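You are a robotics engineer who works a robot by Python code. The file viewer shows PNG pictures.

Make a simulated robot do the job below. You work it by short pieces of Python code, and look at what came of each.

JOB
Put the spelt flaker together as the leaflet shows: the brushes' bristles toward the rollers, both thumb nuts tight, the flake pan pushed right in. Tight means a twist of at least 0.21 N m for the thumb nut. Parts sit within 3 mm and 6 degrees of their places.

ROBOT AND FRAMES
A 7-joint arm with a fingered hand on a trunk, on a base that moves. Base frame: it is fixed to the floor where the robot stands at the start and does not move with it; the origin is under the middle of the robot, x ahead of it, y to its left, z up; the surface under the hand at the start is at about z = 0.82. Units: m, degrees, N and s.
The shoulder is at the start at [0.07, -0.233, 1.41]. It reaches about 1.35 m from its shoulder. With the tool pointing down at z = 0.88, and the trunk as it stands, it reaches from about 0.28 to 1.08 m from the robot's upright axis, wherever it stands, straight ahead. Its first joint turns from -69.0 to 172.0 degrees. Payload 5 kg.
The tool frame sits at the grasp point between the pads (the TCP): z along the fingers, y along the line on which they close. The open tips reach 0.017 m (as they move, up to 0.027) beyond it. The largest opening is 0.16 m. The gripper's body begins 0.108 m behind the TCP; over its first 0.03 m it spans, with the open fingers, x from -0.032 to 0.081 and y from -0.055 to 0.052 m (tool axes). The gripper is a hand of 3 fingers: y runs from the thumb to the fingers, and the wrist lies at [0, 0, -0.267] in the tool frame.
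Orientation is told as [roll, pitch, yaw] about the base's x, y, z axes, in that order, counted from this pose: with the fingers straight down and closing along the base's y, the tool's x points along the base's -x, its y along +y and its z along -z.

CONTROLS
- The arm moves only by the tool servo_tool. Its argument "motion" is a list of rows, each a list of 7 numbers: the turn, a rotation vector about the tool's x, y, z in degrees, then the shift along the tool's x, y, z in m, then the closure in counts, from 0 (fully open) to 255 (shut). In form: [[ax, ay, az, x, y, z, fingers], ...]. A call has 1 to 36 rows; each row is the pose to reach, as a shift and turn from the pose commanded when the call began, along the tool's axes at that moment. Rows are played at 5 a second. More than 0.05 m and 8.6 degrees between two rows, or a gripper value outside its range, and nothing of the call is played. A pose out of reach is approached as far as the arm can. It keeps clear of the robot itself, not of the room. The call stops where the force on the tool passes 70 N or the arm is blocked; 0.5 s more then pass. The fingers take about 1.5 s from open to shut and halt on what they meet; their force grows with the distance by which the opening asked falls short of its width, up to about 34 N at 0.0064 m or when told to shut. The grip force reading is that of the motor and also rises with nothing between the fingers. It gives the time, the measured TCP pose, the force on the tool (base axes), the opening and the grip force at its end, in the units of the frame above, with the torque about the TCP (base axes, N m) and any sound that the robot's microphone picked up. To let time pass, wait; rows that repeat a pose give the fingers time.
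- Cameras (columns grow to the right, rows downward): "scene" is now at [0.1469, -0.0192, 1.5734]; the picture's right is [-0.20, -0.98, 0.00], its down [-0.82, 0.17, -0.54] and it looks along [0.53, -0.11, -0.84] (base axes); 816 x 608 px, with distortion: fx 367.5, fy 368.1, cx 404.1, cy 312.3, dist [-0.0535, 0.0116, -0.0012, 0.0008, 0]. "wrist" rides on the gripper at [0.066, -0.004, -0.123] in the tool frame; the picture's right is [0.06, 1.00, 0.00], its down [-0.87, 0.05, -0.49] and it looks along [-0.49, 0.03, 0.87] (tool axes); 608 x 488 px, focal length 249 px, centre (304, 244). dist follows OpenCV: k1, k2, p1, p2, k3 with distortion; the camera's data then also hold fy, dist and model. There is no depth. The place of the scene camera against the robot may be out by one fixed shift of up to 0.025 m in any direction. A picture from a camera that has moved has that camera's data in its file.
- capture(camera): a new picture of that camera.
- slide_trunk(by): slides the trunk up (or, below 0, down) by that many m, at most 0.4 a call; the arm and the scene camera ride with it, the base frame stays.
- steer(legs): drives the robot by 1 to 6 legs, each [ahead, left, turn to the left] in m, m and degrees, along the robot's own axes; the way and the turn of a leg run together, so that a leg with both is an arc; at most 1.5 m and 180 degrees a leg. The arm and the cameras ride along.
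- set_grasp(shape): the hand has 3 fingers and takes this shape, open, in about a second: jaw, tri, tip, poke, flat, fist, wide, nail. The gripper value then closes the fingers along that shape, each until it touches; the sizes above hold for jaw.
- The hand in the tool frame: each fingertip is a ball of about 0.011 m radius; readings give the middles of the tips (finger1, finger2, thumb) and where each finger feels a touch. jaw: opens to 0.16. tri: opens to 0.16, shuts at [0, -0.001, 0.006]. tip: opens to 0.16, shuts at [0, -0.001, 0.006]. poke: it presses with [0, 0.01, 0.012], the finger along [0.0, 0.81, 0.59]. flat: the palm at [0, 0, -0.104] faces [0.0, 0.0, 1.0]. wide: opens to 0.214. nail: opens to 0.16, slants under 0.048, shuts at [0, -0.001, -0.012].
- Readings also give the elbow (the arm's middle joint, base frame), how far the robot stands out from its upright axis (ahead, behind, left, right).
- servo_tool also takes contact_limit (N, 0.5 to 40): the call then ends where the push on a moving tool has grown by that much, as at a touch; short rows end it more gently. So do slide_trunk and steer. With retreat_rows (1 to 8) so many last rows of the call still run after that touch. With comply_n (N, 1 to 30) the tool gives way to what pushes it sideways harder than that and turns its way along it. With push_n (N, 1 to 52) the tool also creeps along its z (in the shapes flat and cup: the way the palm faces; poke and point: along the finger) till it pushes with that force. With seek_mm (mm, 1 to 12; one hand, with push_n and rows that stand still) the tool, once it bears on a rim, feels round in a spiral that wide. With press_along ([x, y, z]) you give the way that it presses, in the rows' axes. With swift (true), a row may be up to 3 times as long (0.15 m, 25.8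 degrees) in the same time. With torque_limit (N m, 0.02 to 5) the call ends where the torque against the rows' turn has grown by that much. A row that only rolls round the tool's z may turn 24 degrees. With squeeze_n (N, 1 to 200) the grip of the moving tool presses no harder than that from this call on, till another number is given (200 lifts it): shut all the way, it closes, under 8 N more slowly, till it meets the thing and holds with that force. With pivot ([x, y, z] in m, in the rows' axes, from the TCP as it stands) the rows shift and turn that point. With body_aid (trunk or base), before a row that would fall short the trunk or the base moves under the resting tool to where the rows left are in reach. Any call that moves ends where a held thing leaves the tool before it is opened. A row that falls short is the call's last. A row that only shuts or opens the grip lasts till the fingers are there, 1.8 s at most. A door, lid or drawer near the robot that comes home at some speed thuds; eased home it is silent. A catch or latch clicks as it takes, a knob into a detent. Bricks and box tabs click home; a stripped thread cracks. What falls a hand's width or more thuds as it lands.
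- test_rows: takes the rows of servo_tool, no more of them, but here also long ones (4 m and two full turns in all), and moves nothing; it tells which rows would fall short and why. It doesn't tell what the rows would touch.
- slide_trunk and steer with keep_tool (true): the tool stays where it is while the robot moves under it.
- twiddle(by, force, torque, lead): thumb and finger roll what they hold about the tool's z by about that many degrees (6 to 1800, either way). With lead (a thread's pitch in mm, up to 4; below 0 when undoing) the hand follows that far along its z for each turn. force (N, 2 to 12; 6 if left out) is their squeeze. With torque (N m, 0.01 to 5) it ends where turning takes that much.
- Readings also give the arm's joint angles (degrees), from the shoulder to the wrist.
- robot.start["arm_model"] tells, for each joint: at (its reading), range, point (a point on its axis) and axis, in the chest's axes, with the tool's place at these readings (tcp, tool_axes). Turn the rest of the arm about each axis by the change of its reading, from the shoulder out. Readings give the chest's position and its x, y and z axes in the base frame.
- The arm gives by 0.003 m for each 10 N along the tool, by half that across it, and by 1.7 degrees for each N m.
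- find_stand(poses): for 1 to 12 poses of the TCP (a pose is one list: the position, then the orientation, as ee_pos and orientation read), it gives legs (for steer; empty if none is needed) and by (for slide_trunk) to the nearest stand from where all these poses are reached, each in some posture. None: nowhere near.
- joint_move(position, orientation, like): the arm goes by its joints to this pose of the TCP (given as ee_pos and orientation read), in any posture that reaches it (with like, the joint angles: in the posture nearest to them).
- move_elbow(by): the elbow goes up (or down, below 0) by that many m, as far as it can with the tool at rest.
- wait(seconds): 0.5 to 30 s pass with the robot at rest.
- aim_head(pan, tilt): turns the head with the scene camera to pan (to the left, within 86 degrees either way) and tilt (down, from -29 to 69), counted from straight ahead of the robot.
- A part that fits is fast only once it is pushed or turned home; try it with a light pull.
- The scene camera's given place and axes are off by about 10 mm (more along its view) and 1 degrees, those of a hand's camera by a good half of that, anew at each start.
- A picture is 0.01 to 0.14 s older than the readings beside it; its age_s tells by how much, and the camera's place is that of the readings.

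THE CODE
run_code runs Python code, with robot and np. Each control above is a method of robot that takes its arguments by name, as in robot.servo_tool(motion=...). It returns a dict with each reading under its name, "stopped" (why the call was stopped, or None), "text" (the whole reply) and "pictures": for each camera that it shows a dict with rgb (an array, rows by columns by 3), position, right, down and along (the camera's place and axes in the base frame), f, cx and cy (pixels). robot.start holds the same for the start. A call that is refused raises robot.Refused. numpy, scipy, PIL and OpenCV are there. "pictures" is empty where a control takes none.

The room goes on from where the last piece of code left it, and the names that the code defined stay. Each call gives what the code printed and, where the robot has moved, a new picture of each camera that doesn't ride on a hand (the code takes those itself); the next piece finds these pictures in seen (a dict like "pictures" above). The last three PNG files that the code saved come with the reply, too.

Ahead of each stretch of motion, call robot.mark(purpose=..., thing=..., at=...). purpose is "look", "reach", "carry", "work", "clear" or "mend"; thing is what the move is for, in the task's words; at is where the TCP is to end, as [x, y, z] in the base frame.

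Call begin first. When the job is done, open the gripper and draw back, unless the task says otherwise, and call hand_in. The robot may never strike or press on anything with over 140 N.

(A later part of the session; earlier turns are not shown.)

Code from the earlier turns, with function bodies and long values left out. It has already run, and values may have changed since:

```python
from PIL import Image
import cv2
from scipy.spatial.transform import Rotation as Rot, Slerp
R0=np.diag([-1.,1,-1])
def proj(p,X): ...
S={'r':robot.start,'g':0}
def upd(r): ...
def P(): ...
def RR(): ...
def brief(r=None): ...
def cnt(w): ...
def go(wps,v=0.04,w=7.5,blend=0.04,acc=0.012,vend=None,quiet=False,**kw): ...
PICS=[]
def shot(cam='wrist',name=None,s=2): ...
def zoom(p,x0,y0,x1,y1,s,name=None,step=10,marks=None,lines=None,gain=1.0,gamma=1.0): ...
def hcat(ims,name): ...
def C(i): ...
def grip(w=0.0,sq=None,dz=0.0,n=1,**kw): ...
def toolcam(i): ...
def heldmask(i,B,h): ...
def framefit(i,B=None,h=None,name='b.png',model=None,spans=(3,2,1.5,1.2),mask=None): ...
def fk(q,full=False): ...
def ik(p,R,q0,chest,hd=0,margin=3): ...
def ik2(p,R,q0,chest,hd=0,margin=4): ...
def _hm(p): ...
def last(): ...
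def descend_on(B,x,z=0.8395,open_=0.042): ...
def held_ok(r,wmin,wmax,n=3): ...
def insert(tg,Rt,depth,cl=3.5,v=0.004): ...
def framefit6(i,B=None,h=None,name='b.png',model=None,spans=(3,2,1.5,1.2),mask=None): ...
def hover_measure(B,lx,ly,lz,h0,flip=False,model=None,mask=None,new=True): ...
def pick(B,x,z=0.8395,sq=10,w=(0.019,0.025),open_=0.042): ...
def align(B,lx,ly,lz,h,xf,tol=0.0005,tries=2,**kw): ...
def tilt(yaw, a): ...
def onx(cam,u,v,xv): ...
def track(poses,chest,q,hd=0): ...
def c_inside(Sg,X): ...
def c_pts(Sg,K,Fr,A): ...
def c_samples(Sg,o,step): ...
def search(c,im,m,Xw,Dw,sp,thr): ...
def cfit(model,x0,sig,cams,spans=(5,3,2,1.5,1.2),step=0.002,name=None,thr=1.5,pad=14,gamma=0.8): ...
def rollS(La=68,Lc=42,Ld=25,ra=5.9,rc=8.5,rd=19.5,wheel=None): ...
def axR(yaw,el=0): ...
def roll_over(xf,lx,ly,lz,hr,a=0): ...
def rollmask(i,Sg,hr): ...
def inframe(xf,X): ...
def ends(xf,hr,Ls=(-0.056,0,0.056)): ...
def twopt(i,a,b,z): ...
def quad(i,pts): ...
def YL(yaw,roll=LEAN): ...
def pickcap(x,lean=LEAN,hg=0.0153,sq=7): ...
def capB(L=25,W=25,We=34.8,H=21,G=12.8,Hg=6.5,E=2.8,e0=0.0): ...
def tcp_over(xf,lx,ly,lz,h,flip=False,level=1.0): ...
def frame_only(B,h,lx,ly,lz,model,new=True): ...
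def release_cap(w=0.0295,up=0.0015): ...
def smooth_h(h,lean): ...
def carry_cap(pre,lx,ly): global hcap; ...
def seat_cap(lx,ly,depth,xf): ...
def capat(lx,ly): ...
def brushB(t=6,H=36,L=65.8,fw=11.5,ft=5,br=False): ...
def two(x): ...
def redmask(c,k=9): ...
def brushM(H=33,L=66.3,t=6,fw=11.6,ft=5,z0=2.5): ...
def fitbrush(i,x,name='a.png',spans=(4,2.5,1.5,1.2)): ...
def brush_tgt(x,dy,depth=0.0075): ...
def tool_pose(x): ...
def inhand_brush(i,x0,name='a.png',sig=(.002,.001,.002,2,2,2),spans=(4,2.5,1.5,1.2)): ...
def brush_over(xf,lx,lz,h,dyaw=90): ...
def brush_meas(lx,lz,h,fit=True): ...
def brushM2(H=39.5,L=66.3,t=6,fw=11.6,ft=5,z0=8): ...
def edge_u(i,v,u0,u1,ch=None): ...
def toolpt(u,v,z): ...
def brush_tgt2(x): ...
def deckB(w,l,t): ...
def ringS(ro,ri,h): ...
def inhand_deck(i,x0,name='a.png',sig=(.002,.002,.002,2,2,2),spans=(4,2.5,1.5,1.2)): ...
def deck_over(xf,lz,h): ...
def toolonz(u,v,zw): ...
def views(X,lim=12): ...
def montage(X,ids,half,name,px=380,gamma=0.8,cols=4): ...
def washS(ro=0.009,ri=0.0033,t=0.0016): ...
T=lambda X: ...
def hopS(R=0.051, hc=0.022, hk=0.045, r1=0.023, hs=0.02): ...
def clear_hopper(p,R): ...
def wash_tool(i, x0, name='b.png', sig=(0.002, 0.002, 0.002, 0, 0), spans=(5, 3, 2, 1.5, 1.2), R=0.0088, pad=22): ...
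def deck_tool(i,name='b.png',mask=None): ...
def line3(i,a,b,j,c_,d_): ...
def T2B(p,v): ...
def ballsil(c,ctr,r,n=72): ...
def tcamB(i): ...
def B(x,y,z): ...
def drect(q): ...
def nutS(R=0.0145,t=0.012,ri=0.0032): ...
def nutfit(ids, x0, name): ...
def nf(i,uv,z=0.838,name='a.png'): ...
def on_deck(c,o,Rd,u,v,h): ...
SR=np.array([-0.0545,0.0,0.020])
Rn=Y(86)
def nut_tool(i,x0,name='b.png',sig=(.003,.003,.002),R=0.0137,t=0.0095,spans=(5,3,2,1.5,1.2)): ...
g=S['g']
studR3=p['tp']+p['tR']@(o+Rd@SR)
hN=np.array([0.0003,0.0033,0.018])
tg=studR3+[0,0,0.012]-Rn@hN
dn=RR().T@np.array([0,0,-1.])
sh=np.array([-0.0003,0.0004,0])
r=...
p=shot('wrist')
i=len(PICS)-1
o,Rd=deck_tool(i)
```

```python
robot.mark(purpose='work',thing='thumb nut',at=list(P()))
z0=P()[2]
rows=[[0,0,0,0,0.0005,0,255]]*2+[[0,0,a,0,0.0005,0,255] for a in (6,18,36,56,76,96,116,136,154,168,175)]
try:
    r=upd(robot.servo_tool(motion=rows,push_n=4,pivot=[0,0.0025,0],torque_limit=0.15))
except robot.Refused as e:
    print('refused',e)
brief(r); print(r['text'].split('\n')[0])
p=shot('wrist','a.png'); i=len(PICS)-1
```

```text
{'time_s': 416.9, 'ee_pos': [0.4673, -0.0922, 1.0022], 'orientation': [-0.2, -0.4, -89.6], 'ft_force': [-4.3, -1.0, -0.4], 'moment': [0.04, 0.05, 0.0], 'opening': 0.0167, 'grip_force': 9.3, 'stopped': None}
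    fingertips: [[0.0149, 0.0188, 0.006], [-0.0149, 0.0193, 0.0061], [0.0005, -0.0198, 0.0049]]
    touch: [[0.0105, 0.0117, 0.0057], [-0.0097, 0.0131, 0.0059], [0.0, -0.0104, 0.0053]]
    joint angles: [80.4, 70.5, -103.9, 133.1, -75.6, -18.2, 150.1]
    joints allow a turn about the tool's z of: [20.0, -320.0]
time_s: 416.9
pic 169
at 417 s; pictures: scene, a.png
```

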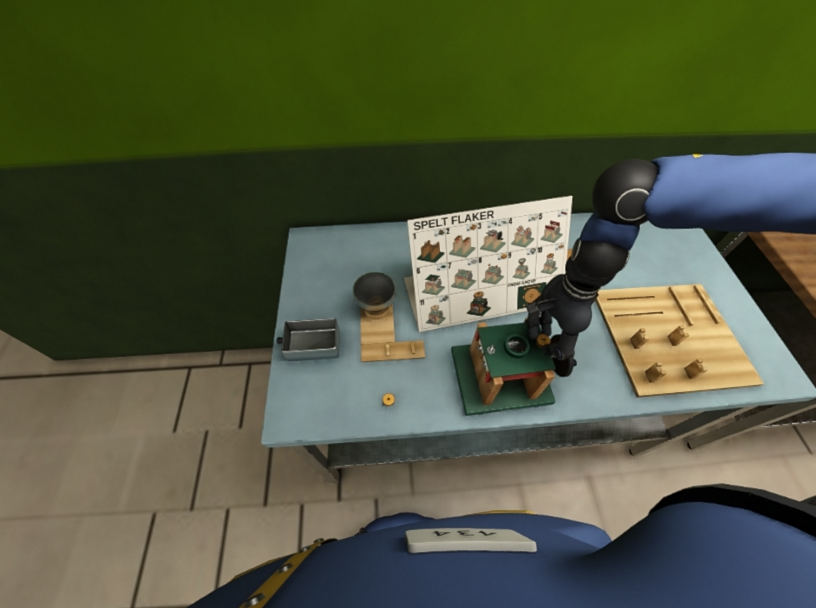

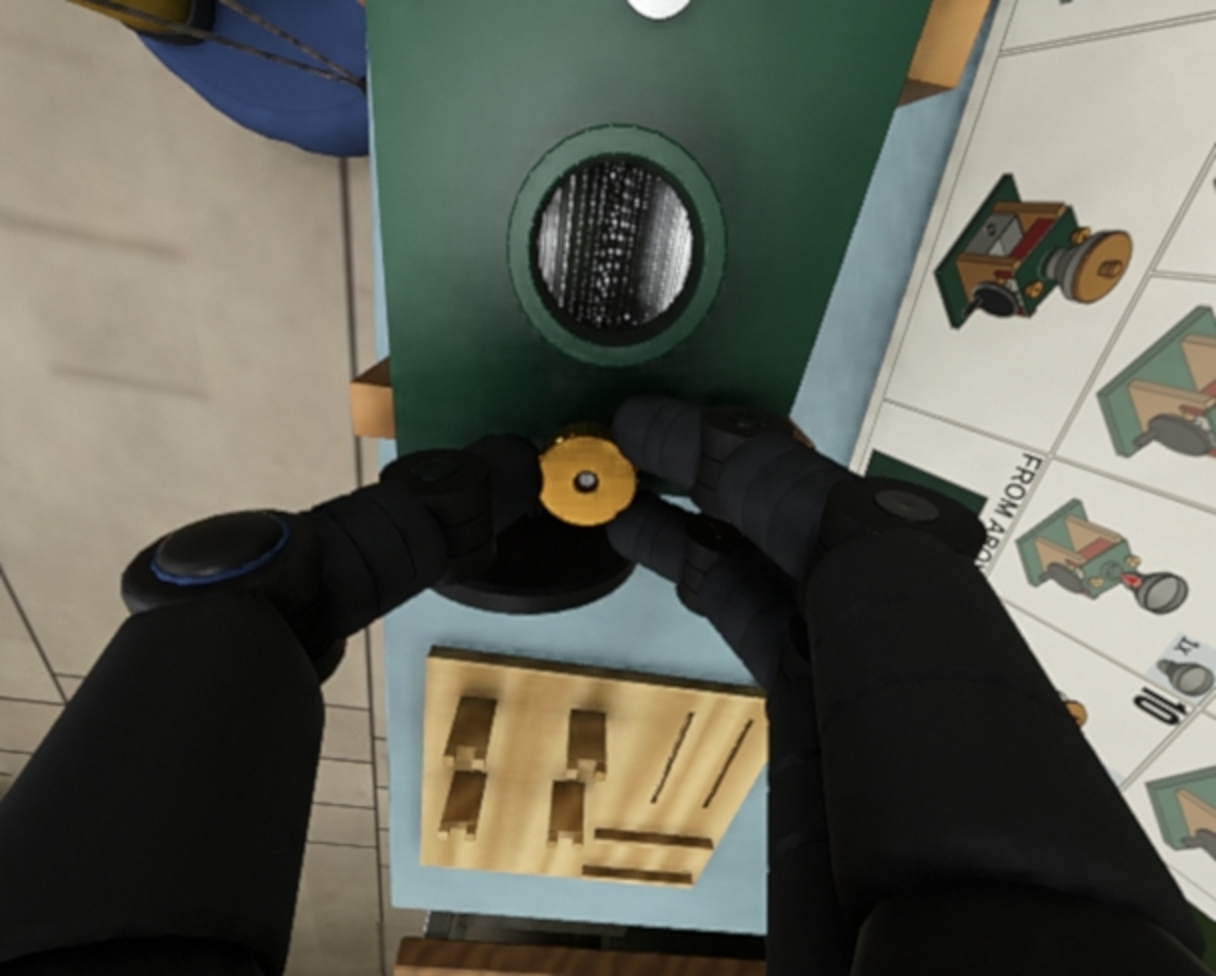

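```python
r=upd(robot.servo_tool(motion=[[0,0,0,0,-0.0005,0,255]]+[[0,0,0,0,-0.0009,0,255]]*4,push_n=4)); brief(r)
p=shot('wrist'); i=len(PICS)-1
xn=cfit(lambda x:(nutS(0.0137,0.0095),x[:3],Rot.from_rotvec([x[3],x[4],0],degrees=True).as_matrix()@R0),[0.0003,0.0025,0.0015,0,0],(.002,.002,.002,3,3),[toolcam(i)],name='c.png',step=0.0012,pad=22)
```

```text
{'time_s': 418.1, 'ee_pos': [0.4671, -0.0924, 1.0017], 'orientation': [-0.1, -0.4, -89.5], 'ft_force': [-4.0, 0.7, 3.0], 'moment': [0.0, 0.04, 0.05], 'opening': 0.0174, 'grip_force': 9.3, 'stopped': None}
    mean force: [-3.78, -0.02, 3.63]
    fingertips: [[0.0149, 0.0188, 0.006], [-0.0149, 0.0193, 0.0061], [0.0005, -0.0198, 0.0049]]
    touch: [[0.0091, 0.012, 0.0058], [-0.0099, 0.0132, 0.006], [0.0001, -0.0105, 0.0048]]
    joint angles: [80.3, 70.7, -103.9, 133.1, -75.4, -18.3, 149.9]
    joints allow a turn about the tool's z of: [20.0, -320.0]
pic 170
cfit [ 0.0013  0.0015 -0.0004 -0.5815  0.2509] n [(78, 87)] med 0.25
at 418 s; pictures: scene, c.png
```

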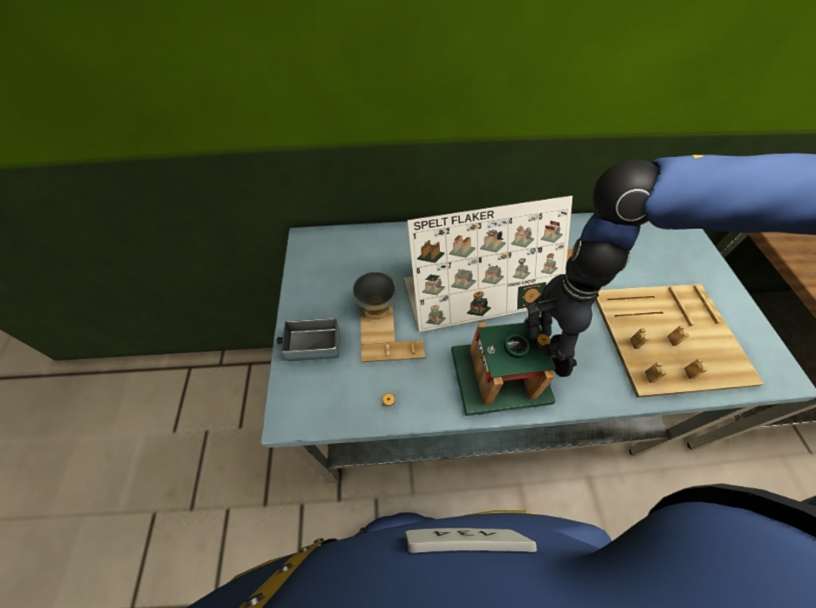

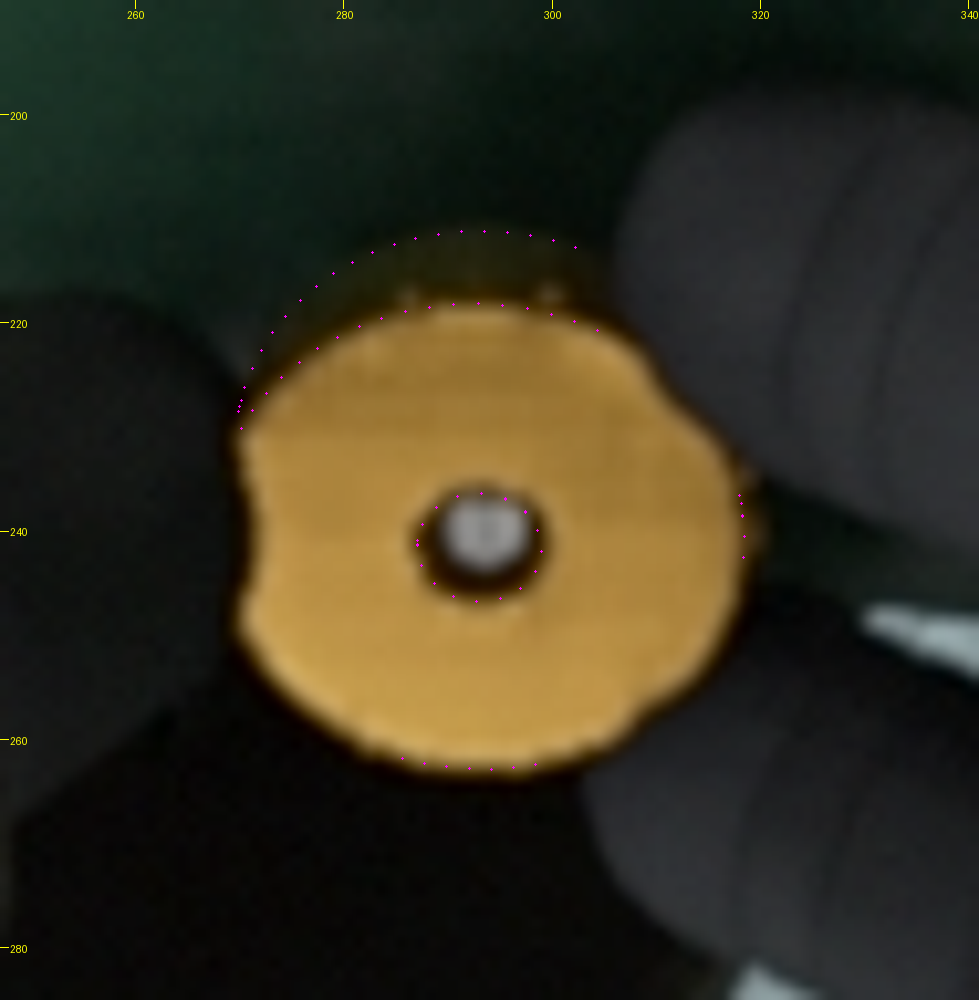

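```python
def ramp(tot,mx=23.5,first=(8,17)):
    # steps with eased ends
    st=list(first); end=list(first)[::-1]; mid=abs(tot)-sum(st)-sum(end); n=int(np.ceil(mid/mx)); st=st+[mid/n]*n+end
    return np.sign(tot)*np.cumsum(st)
PV=[0,0.0031,0]; gc=cnt(0.010); go_=cnt(0.027)
A=ramp(-312)
rows=[[0,0,0,0,-0.0012,0,go_],[0,0,0,0,-0.0015,-0.006,go_],[0,0,0,0,-0.0016,-0.014,go_]]
for k,a in enumerate(A): rows.append([0,0,a,0,-0.0016,-0.019 if k<len(A)-2 else -0.017,go_ if k<1 else gc])
print(robot.test_rows(motion=rows)['text'].split('\n')[0])
r=upd(robot.servo_tool(motion=rows,pivot=PV)); S['g']=gc; brief(r)
p=shot('wrist','a.png'); i=len(PICS)-1
xn=nut_tool(i,[0,0.003,0.018],name='c.png')
```

```text
every row is in reach
Traceback (most recent call last):
  File "code235", line 10, in <module>
    r=upd(robot.servo_tool(motion=rows,pivot=PV)); S['g']=gc; brief(r)
          ~~~~~~~~~~~~~~~~^^^^^^^^^^^^^^^^^^^^^^
Refused: row 18 steps farther than a row can; nothing moved
at 418 s; pictures: scene
```

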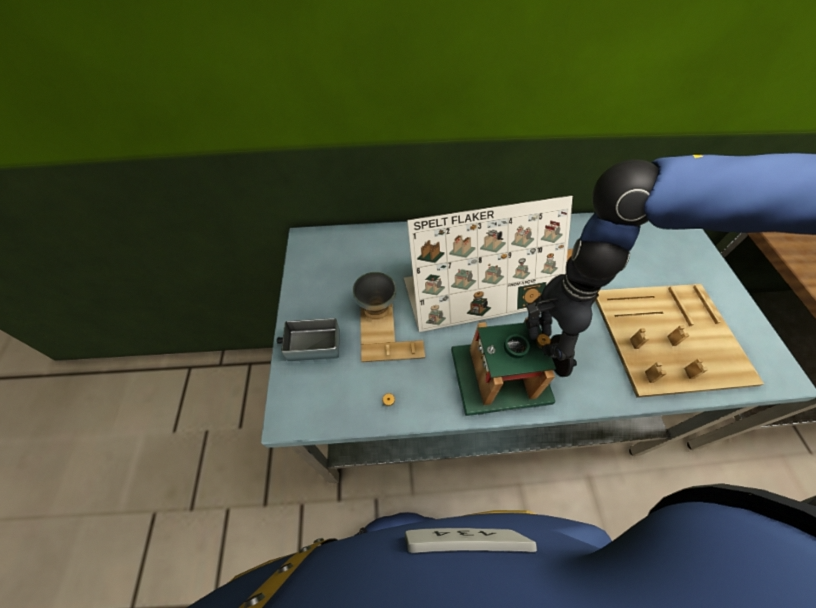

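```python
rows=[[0,0,0,0,-0.0012,0,go_],[0,0,0,0,-0.0015,-0.006,go_],[0,0,0,0,-0.0016,-0.014,go_]]
for k,a in enumerate(A): rows.append([0,0,a,0,-0.0016,-0.019 if k<len(A)-1 else -0.017,go_ if k<1 else gc])
r=upd(robot.servo_tool(motion=rows,pivot=PV)); S['g']=gc; brief(r)
p=shot('wrist','a.png'); i=len(PICS)-1
xn=nut_tool(i,[0,0.003,0.018],name='c.png')
```

```text
{'time_s': 422.3, 'ee_pos': [0.4655, -0.0905, 1.0166], 'orientation': [-0.1, 0.0, -137.2], 'ft_force': [0.3, -0.3, 0.9], 'moment': [-0.09, 0.01, 0.02], 'opening': 0.0103, 'grip_force': 0.0, 'stopped': None}
    fingertips: [[0.0153, 0.016, 0.0068], [-0.0152, 0.0145, 0.0065], [0.0, -0.0169, 0.0043]]
    touch: [-, [-0.0089, 0.013, 0.0184], -]
    joint angles: [83.4, 70.8, -105.4, 134.3, -75.9, -16.8, -161.3]
    joints allow a turn about the tool's z of: [330.0, -10.0]
pic 171
cfit [0.0008 0.0026 0.0161] n [(74, 88)] med 0.38
at 422 s; pictures: scene, a.png, c.png
```

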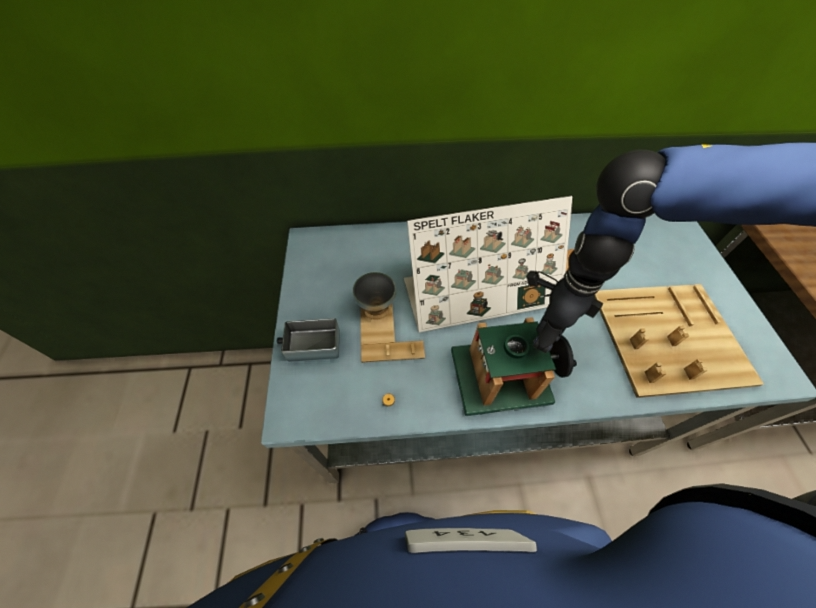

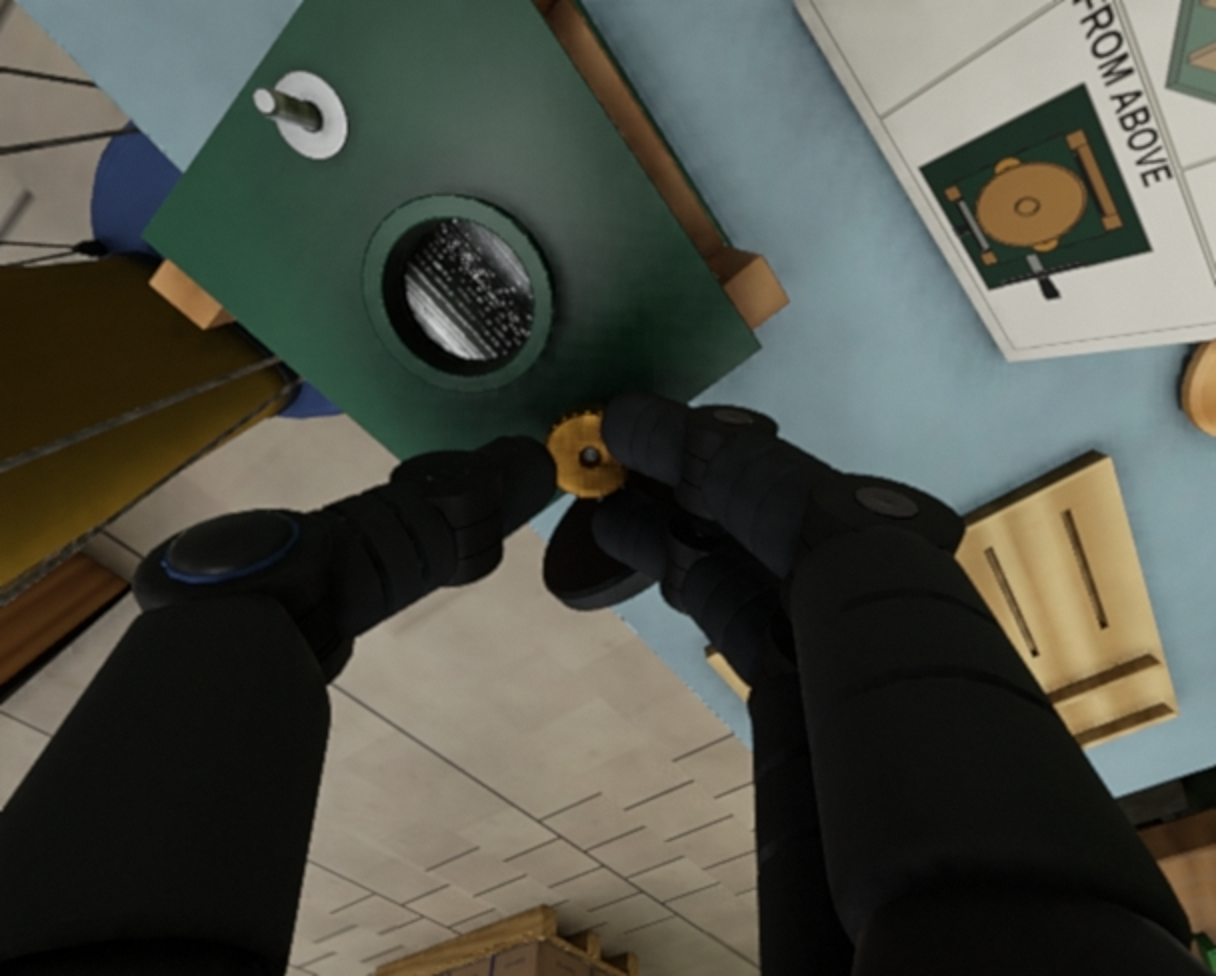

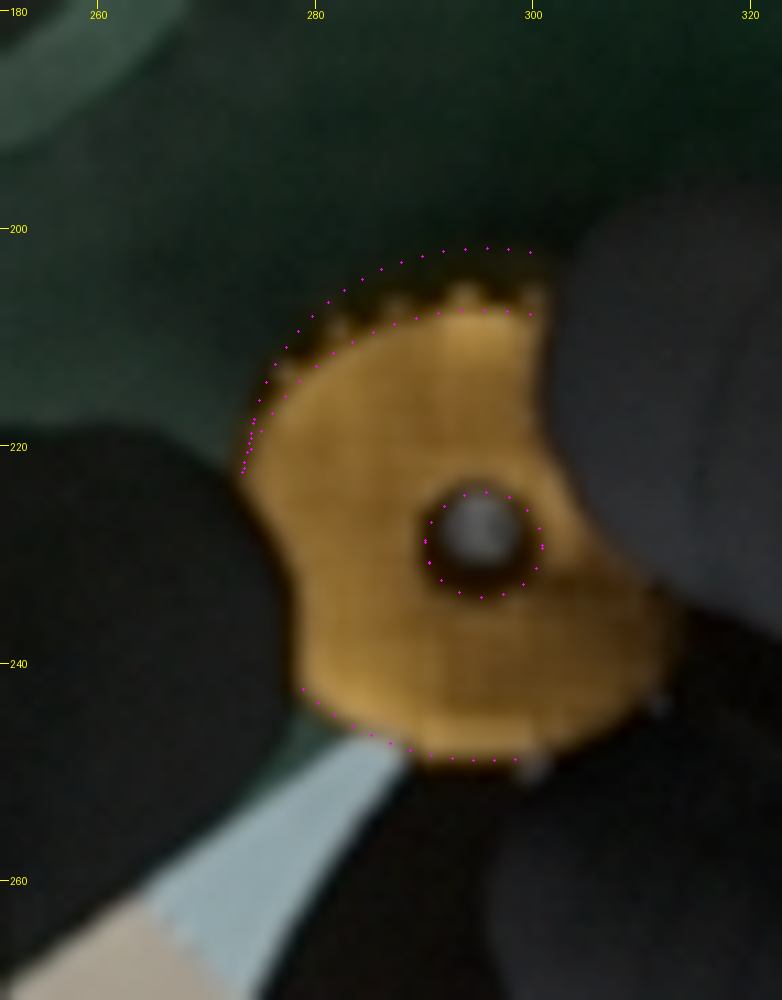

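```python
gc=cnt(0.0145); S['g']=gc
def spin(tot=322,push=5,sh=(0,0),lim=0.12):
    rows=[[0,0,0,sh[0],sh[1],0,gc]]*3+[[0,0,a,sh[0],sh[1],0,gc] for a in ramp(tot)]
    r=upd(robot.servo_tool(motion=rows,pivot=PV,push_n=push,torque_limit=lim)); brief(r); return r
def look_nut(z=0.013):
    p=shot('wrist'); i=len(PICS)-1
    xn=nut_tool(i,[0,0.003,z],name=None); u,v=np.ravel(proj(toolcam(i),xn)).astype(int)
    zoom(p,u-35,v-35,u+35,v+35,11,'c.png',gamma=0.7,step=5); return xn
r=spin(sh=(0,-0.0003))
xn=look_nut()
```

```text
{'time_s': 428.2, 'ee_pos': [0.4652, -0.0926, 1.0089], 'orientation': [0.1, -0.2, -99.2], 'ft_force': [1.3, 0.4, 7.3], 'moment': [0.03, -0.02, 0.02], 'opening': 0.0158, 'grip_force': 5.3, 'stopped': None}
    fingertips: [[0.0148, 0.0158, 0.0062], [-0.0149, 0.0176, 0.0059], [0.0001, -0.0178, 0.0037]]
    touch: [[0.0093, 0.0135, 0.011], [-0.0114, 0.0123, 0.0112], [0.0003, -0.0115, 0.0111]]
    joint angles: [68.0, 71.3, -88.2, 133.5, -81.1, -18.6, 159.9]
    joints allow a turn about the tool's z of: [10.0, -330.0]
pic 172
cfit [0.0008 0.0018 0.0075] n [(65, 75)] med 0.25
at 428 s; pictures: scene, c.png
```

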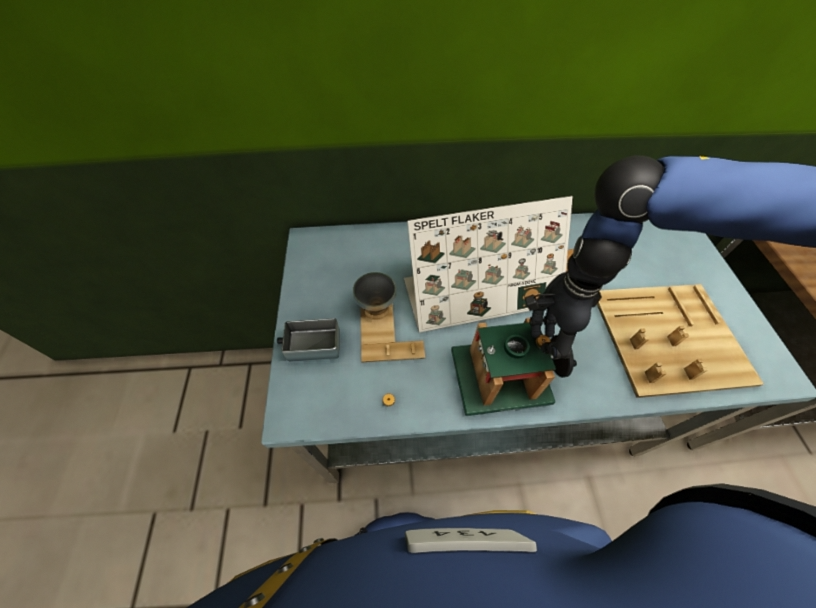

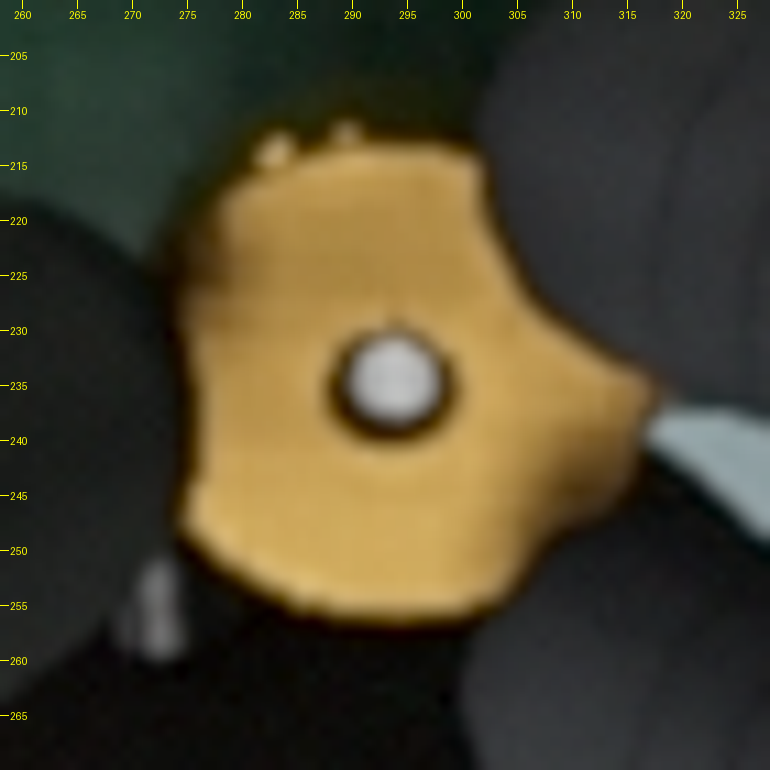

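```python
print(r['elbow'])
def back(tot=322,sh=(0,0),lift=0.0065,dn=0.004):
    A=ramp(-tot)
    rows=[[0,0,0,sh[0]*.6,sh[1]*.6,-lift*0.7,gc]]+[[0,0,a,sh[0],sh[1],-lift+(dn if k==len(A)-1 else 0),gc] for k,a in enumerate(A)]
    return upd(robot.servo_tool(motion=rows,pivot=PV))
def spin(tot=322,push=4,sh=(0,0),lim=0.10,still=1):
    rows=[[0,0,0,sh[0],sh[1],0,gc]]*still+[[0,0,a,sh[0],sh[1],0,gc] for a in ramp(tot)]
    r=upd(robot.servo_tool(motion=rows,pivot=PV,push_n=push,torque_limit=lim)); brief(r); return r
PV=[0,0.0026,0]
r=back(sh=(0,-0.0006)); brief(r)
xn=look_nut(0.012)
r=spin(sh=(float(np.clip(xn[0]-0.0006,-.001,.001)),float(np.clip(xn[1]-0.0026,-.001,.001)))); print(r['elbow'])
xn=look_nut(0.009)
```

```text
[0.2677, -0.4578, 1.4472]
{'time_s': 429.4, 'ee_pos': [0.4652, -0.0936, 1.0127], 'orientation': [0.1, -0.1, -87.1], 'ft_force': [0.0, -0.2, 0.3], 'moment': [0.01, 0.01, 0.03], 'opening': 0.0139, 'grip_force': 0.0, 'stopped': 'stopped in row 4: the held thing left the tool; the commanded pose is now the measured one'}
    fingertips: [[0.015, 0.0178, 0.0061], [-0.0154, 0.0181, 0.0074], [0.0001, -0.0192, 0.0054]]
    joint angles: [76.3, 71.6, -96.8, 134.3, -78.8, -17.4, 148.2]
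    joints allow a turn about the tool's z of: [20.0, -320.0]
    stopped in row 4: the held thing left the tool; the commanded pose is now the measured one
pic 173
cfit [0.0013 0.0024 0.0127] n [(81, 90)] med 0.21
{'time_s': 430.6, 'ee_pos': [0.4646, -0.0913, 1.01], 'orientation': [0.5, 0.1, -112.2], 'ft_force': [0.8, 0.3, 2.7], 'moment': [0.0, -0.01, 0.06], 'opening': 0.0142, 'grip_force': 0.0, 'stopped': None}
    fingertips: [[0.0155, 0.0175, 0.0052], [-0.0146, 0.0192, 0.0075], [0.0001, -0.0192, 0.0054]]
    touch: [[0.0099, 0.0121, 0.0118], [-0.0084, 0.0128, 0.0128], -]
    joint angles: [74.7, 71.5, -95.6, 134.3, -78.8, -18.2, 173.4]
    out of reach, approached as far as the arm can: row 4 (row 4: joint 7 at its end (1 is at the shoulder); short by 0.001 m and 23.0 degrees)
    joints allow a turn about the tool's z of: [0.0, -340.0]
[0.2757, -0.4602, 1.4592]
pic 174
cfit [0.0013 0.0028 0.0084] n [(74, 85)] med 0.21
at 431 s; pictures: scene, c.png
```

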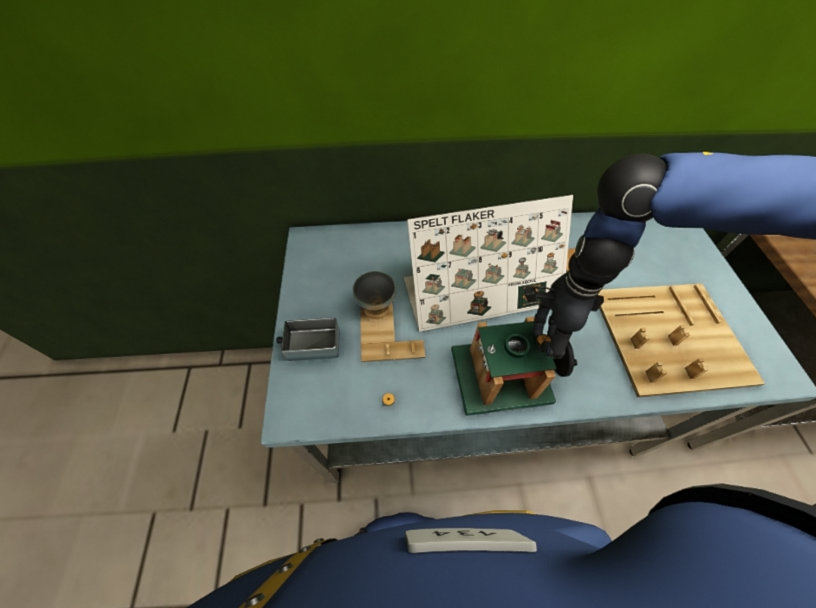

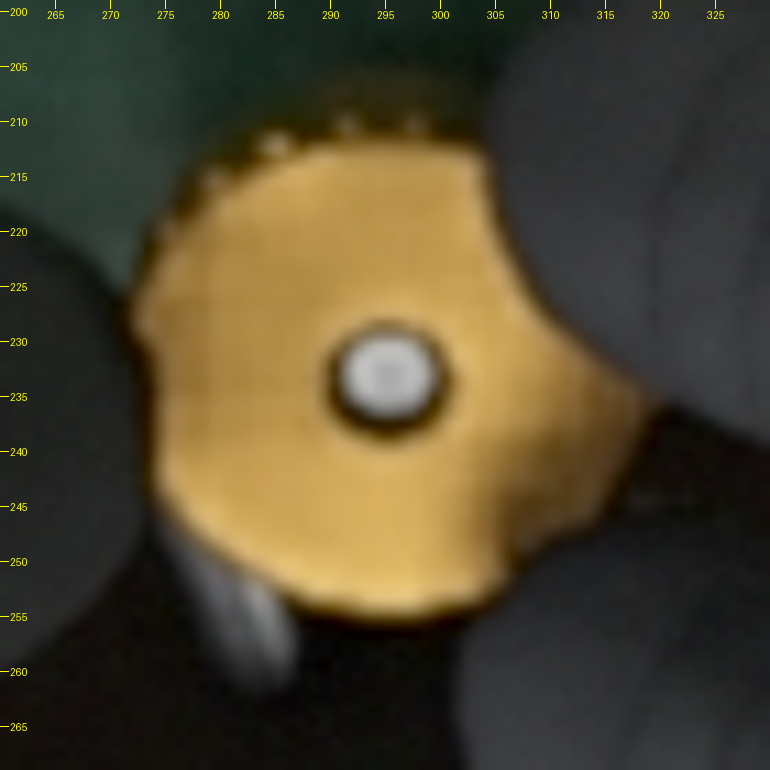

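```python
KEY="joints allow a turn about the tool's z of"
gw=cnt(0.021)
def back(sh=(0,0),lift=0.005,dn=0.0025,tot=None):
    tot=tot or -S['r'][KEY][1]-10
    A=ramp(-tot)
    rows=[[0,0,0,sh[0]*.6,sh[1]*.6,-lift*0.5,gw]]+[[0,0,a,sh[0],sh[1],-lift+(dn if k==len(A)-1 else 0),gw if k<len(A)-4 else gc] for k,a in enumerate(A)]
    r=upd(robot.servo_tool(motion=rows,pivot=PV)); brief(r); return r
def cycle():
    r=back()
    if r['stopped']: return r
    xn=look_nut(0.012)
    r=spin(tot=r[KEY][0]-8,sh=(float(np.clip(xn[0]-0.0008,-.001,.001)),float(np.clip(xn[1]-0.0026,-.001,.001))))
    xn=look_nut(0.009); return r
r=cycle()
```

```text
{'time_s': 434.7, 'ee_pos': [0.4668, -0.0916, 1.0119], 'orientation': [0.4, 0.0, -141.9], 'ft_force': [-0.2, 0.8, -0.1], 'moment': [-0.02, 0.03, 0.0], 'opening': 0.0157, 'grip_force': 0.2, 'stopped': None}
    fingertips: [[0.0155, 0.0175, 0.0052], [-0.0147, 0.0186, 0.0061], [0.0001, -0.0192, 0.0054]]
    joint angles: [77.9, 71.0, -99.7, 133.9, -77.5, -18.0, -157.0]
    joints allow a turn about the tool's z of: [330.0, -10.0]
pic 175
cfit [0.0011 0.0017 0.0116] n [(77, 92)] med 0.24
{'time_s': 440.1, 'ee_pos': [0.4659, -0.0913, 1.0078], 'orientation': [0.2, -0.2, -104.4], 'ft_force': [3.2, 1.1, 4.6], 'moment': [0.02, -0.01, 0.04], 'opening': 0.0155, 'grip_force': 0.0, 'stopped': None}
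    fingertips: [[0.0155, 0.0175, 0.0052], [-0.0153, 0.0188, 0.0065], [0.0001, -0.0192, 0.0054]]
    touch: [[0.0084, 0.0132, 0.0101], [-0.011, 0.0129, 0.0109], [-0.001, -0.0097, 0.0098]]
    joint angles: [64.1, 70.9, -83.7, 133.6, -82.8, -19.3, 165.3]
    joints allow a turn about the tool's z of: [0.0, -330.0]
pic 176
cfit [0.0003 0.0026 0.0072] n [(67, 87)] med 0.24
at 440 s; pictures: scene, c.png
```

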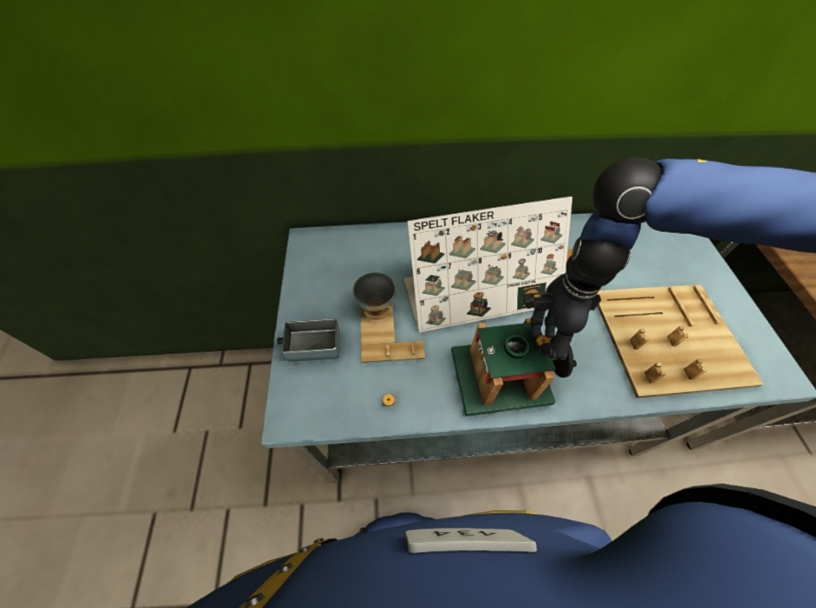

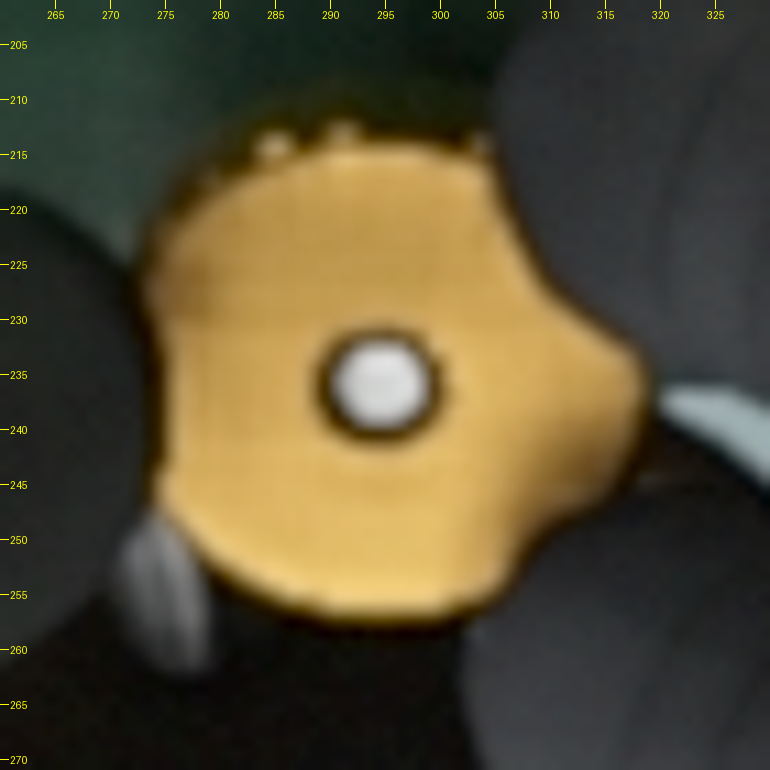

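```python
ims=[]
for k in range(2):
    r=cycle(); print(r['elbow']); ims.append(Image.open('c.png').copy())
    if r['stopped']: break
hcat(ims,'c.png')
```

```text
{'time_s': 444.3, 'ee_pos': [0.4651, -0.0906, 1.0087], 'orientation': [0.4, 0.0, -144.1], 'ft_force': [1.0, -1.1, 2.3], 'moment': [-0.06, -0.03, -0.03], 'opening': 0.0138, 'grip_force': 0.0, 'stopped': None}
    fingertips: [[0.0152, 0.0197, 0.0059], [-0.0155, 0.0168, 0.0063], [0.0001, -0.0192, 0.0054]]
    touch: [[0.0113, 0.0122, 0.0128], [-0.0086, 0.0129, 0.0128], -]
    joint angles: [78.6, 70.9, -100.6, 134.0, -77.1, -18.0, -154.7]
    joints allow a turn about the tool's z of: [320.0, -10.0]
pic 177
cfit [0.0018 0.0033 0.0096] n [(83, 96)] med 0.27
{'time_s': 449.6, 'ee_pos': [0.4662, -0.0918, 1.0082], 'orientation': [0.3, 0.0, -96.4], 'ft_force': [0.7, -0.4, 4.8], 'moment': [0.02, -0.02, 0.01], 'opening': 0.0151, 'grip_force': 4.8, 'stopped': None}
    fingertips: [[0.0146, 0.0151, 0.0064], [-0.0148, 0.0172, 0.0054], [0.0001, -0.0179, 0.0028]]
    touch: [[0.009, 0.0112, 0.0117], [-0.01, 0.0131, 0.0123], [-0.0003, -0.0108, 0.0126]]
    joint angles: [65.2, 71.3, -84.7, 133.7, -82.2, -18.7, 157.1]
    joints allow a turn about the tool's z of: [10.0, -320.0]
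pic 178
cfit [0.0006 0.0019 0.0077] n [(47, 68)] med 0.21
[0.2644, -0.4566, 1.4342]
{'time_s': 453.7, 'ee_pos': [0.467, -0.0896, 1.0103], 'orientation': [0.1, 0.0, -146.2], 'ft_force': [-0.5, 0.3, 1.3], 'moment': [0.01, -0.03, -0.01], 'opening': 0.0134, 'grip_force': 0.0, 'stopped': None}
    fingertips: [[0.015, 0.0176, 0.0063], [-0.0152, 0.0183, 0.0054], [-0.0003, -0.0183, 0.0054]]
    touch: [-, [-0.0117, 0.0132, 0.0129], -]
    joint angles: [75.1, 70.9, -96.6, 133.6, -78.3, -18.0, -152.8]
    joints allow a turn about the tool's z of: [320.0, -10.0]
pic 179
cfit [0.0009 0.0031 0.0096] n [(73, 89)] med 0.21
{'time_s': 459.0, 'ee_pos': [0.4652, -0.0923, 1.007], 'orientation': [0.1, -0.1, -98.2], 'ft_force': [0.0, -1.3, 2.7], 'moment': [-0.06, 0.02, -0.01], 'opening': 0.0168, 'grip_force': 4.8, 'stopped': None}
    fingertips: [[0.0149, 0.0179, 0.005], [-0.0151, 0.0171, 0.0058], [-0.0003, -0.0192, 0.0038]]
    touch: [[0.0096, 0.0119, 0.0114], [-0.0105, 0.012, 0.0106], [0.0001, -0.0114, 0.0102]]
    joint angles: [62.4, 71.0, -81.6, 133.4, -83.2, -19.1, 158.8]
    joints allow a turn about the tool's z of: [10.0, -330.0]
pic 180
cfit [0.0009 0.0022 0.0075] n [(67, 80)] med 0.2
[0.2649, -0.4549, 1.4284]
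at 459 s; pictures: scene, c.png
```

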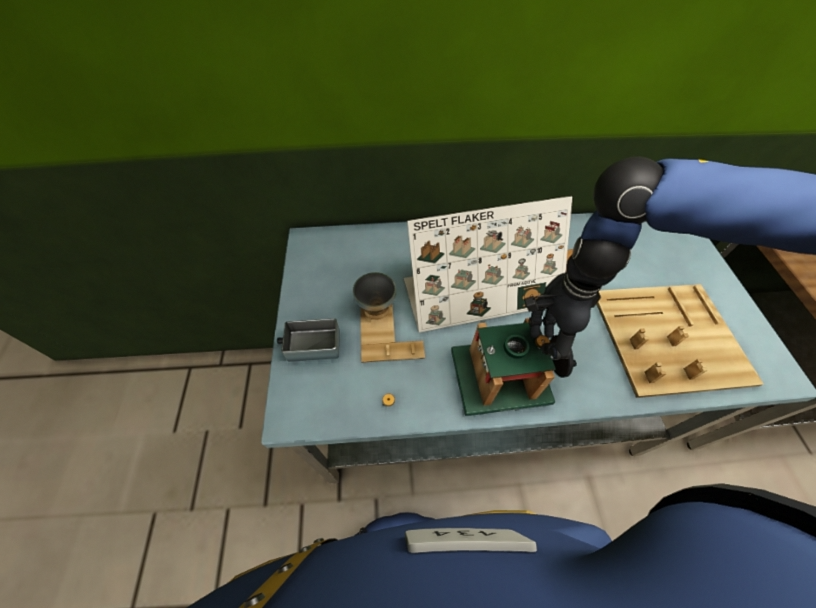

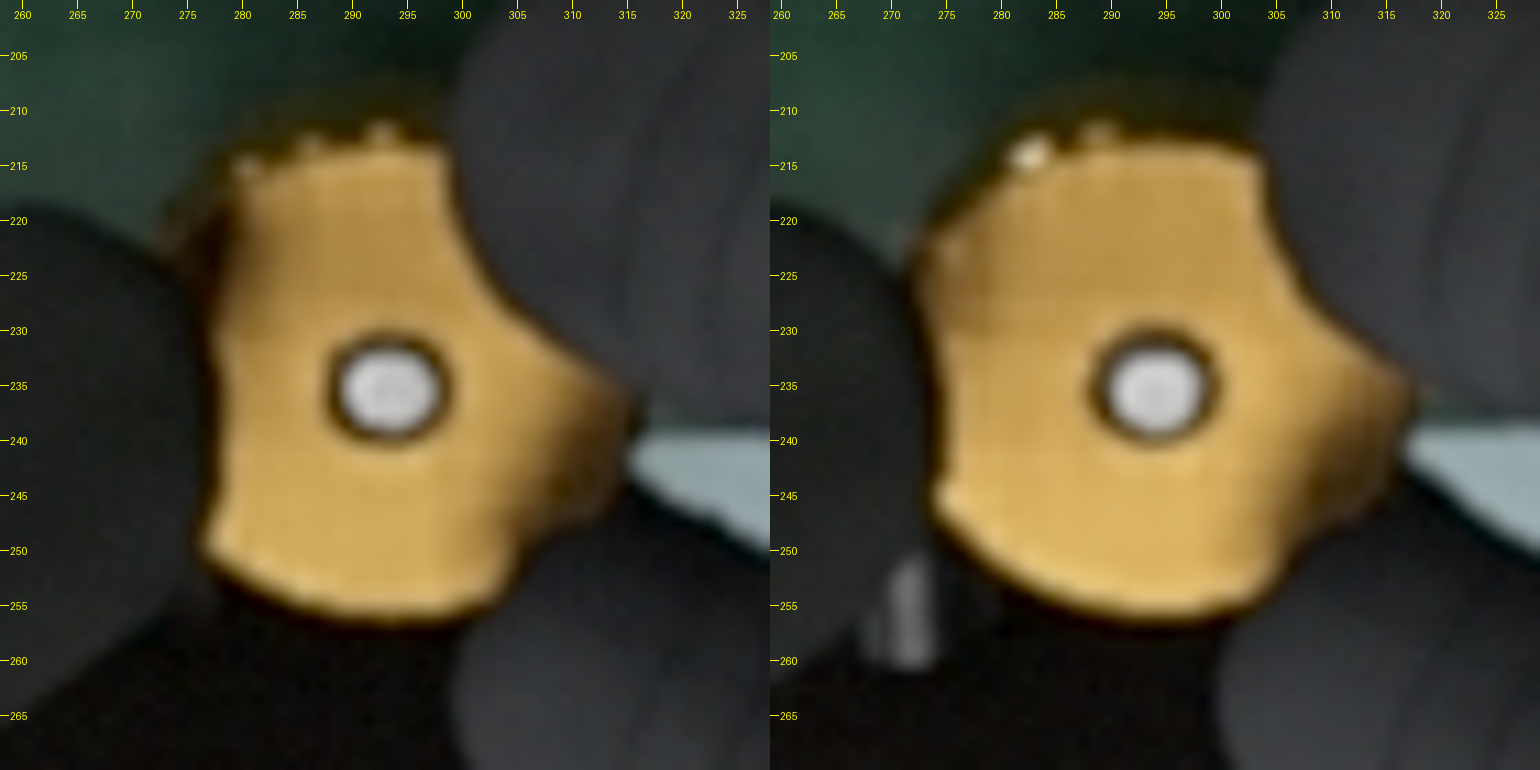

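```python
def tipoff(i,u0,v0):
    a=PICS[i]['rgb'].astype(float); big=cv2.resize(a,None,fx=8,fy=8,interpolation=cv2.INTER_CUBIC)
    U,V=np.meshgrid((np.arange(big.shape[1])+.5)/8,(np.arange(big.shape[0])+.5)/8)
    near=(U-u0)**2+(V-v0)**2<7**2
    b=big[...,2]; m=near&(b>0.62*b[near].max())
    ut,vt=U[m].mean(),V[m].mean()
    # nut top face: front and back edges along the column through the tip
    col=(big[...,0]-big[...,2])[:,int((ut-3)*8):int((ut+1)*8)].mean(1); vs=(np.arange(len(col))+.5)/8
    g=np.gradient(cv2.GaussianBlur(col[:,None],(0,0),3)[:,0])
    w1=(vs>vt-27)&(vs<vt-16); w2=(vs>vt+15)&(vs<vt+27)
    v1=vs[w1][np.argmax(g[w1])]; v2=vs[w2][np.argmin(g[w2])]
    return round(ut,1),round(vt,2),round(v1,2),round(v2,2),round(vt-(v1+v2)/2,2)
for i,u,v in [(170,293.5,240),(171,295,228),(172,294,234.5),(173,295,230),(174,295,233),(175,294,231),(176,294.5,236),(177,296,231),(178,293,235),(179,295,233),(180,294,235)]:
    print(i,tipoff(i,u,v),np.round(PICS[i]['tp'][2],4))
p=shot('scene'); c=C(len(PICS)-1); u,v=proj(c,[0.469,-0.093,0.99])[0]; zoom(p,int(u)-40,int(v)-30,int(u)+40,int(v)+30,12,'a.png',gamma=0.7)
```

```text
170 (np.float64(293.7), np.float64(240.01), np.float64(218.31), np.float64(262.94), np.float64(-0.61)) 1.0017
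171 (np.float64(295.1), np.float64(227.19), np.float64(206.56), np.float64(249.06), np.float64(-0.62)) 1.0166
172 (np.float64(293.9), np.float64(234.39), np.float64(213.19), np.float64(256.56), np.float64(-0.49)) 1.0089
173 (np.float64(295.7), np.float64(229.78), np.float64(208.56), np.float64(250.81), np.float64(0.09)) 1.0127
174 (np.float64(295.3), np.float64(232.88), np.float64(211.44), np.float64(254.81), np.float64(-0.25)) 1.01
175 (np.float64(293.6), np.float64(230.65), np.float64(209.31), np.float64(251.69), np.float64(0.15)) 1.0119
176 (np.float64(294.8), np.float64(235.85), np.float64(213.69), np.float64(257.44), np.float64(0.28)) 1.0078
177 (np.float64(296.1), np.float64(231.46), np.float64(210.44), np.float64(252.56), np.float64(-0.04)) 1.0087
178 (np.float64(293.3), np.float64(235.53), np.float64(213.44), np.float64(256.31), np.float64(0.65)) 1.0082
179 (np.float64(295.5), np.float64(233.7), np.float64(211.44), np.float64(253.44), np.float64(1.26)) 1.0103
180 (np.float64(294.1), np.float64(235.58), np.float64(212.56), np.float64(255.81), np.float64(1.39)) 1.007
pic 181
at 459 s; pictures: a.png
```

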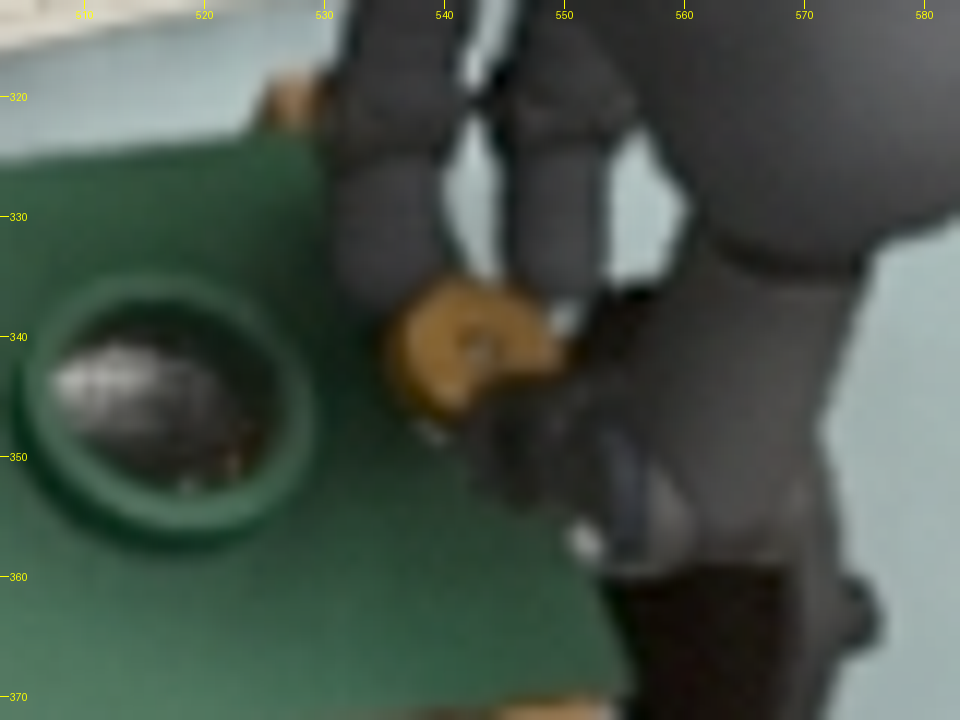

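```python
def cycle():
    r=back(dn=0.0012)
    if r['stopped']: return r
    xn=look_nut(0.012)
    r=spin(tot=r[KEY][0]-8,sh=(float(np.clip(xn[0]-0.0008,-.001,.001)),float(np.clip(xn[1]-0.0026,-.001,.001))),lim=0.08)
    xn=look_nut(0.009); i=len(PICS)-1; u,v=np.ravel(proj(toolcam(i),xn)); print('tip',tipoff(i,u+.5,v+1.5)); return r
r=cycle()
```

```text
{'time_s': 463.2, 'ee_pos': [0.4667, -0.0903, 1.0099], 'orientation': [0.4, 0.1, -138.2], 'ft_force': [0.0, 0.8, -0.7], 'moment': [-0.03, 0.05, 0.0], 'opening': 0.0149, 'grip_force': 0.1, 'stopped': None}
    fingertips: [[0.0155, 0.0182, 0.0054], [-0.0159, 0.0178, 0.0056], [0.0002, -0.0185, 0.0052]]
    joint angles: [76.4, 71.0, -98.2, 133.9, -77.8, -18.4, -160.8]
    joints allow a turn about the tool's z of: [330.0, -10.0]
pic 182
cfit [0.0011 0.0028 0.0109] n [(76, 92)] med 0.3
{'time_s': 468.6, 'ee_pos': [0.4651, -0.0928, 1.0059], 'orientation': [0.1, -0.2, -100.3], 'ft_force': [-0.1, -0.2, 2.1], 'moment': [0.02, -0.01, 0.06], 'opening': 0.0148, 'grip_force': 0.0, 'stopped': None}
    fingertips: [[0.0154, 0.0173, 0.0068], [-0.0159, 0.0178, 0.0056], [0.0002, -0.0185, 0.0052]]
    touch: [[0.0089, 0.0132, 0.0113], [-0.0104, 0.0117, 0.0115], [-0.0011, -0.0116, 0.011]]
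    joint angles: [62.9, 71.0, -82.4, 133.3, -83.0, -19.1, 160.8]
    joints allow a turn about the tool's z of: [10.0, -330.0]
pic 183
cfit [0.0014 0.0024 0.0068] n [(72, 84)] med 0.22
tip (np.float64(294.3), np.float64(236.01), np.float64(213.31), np.float64(255.81), np.float64(1.45))
at 469 s; pictures: scene, c.png
```

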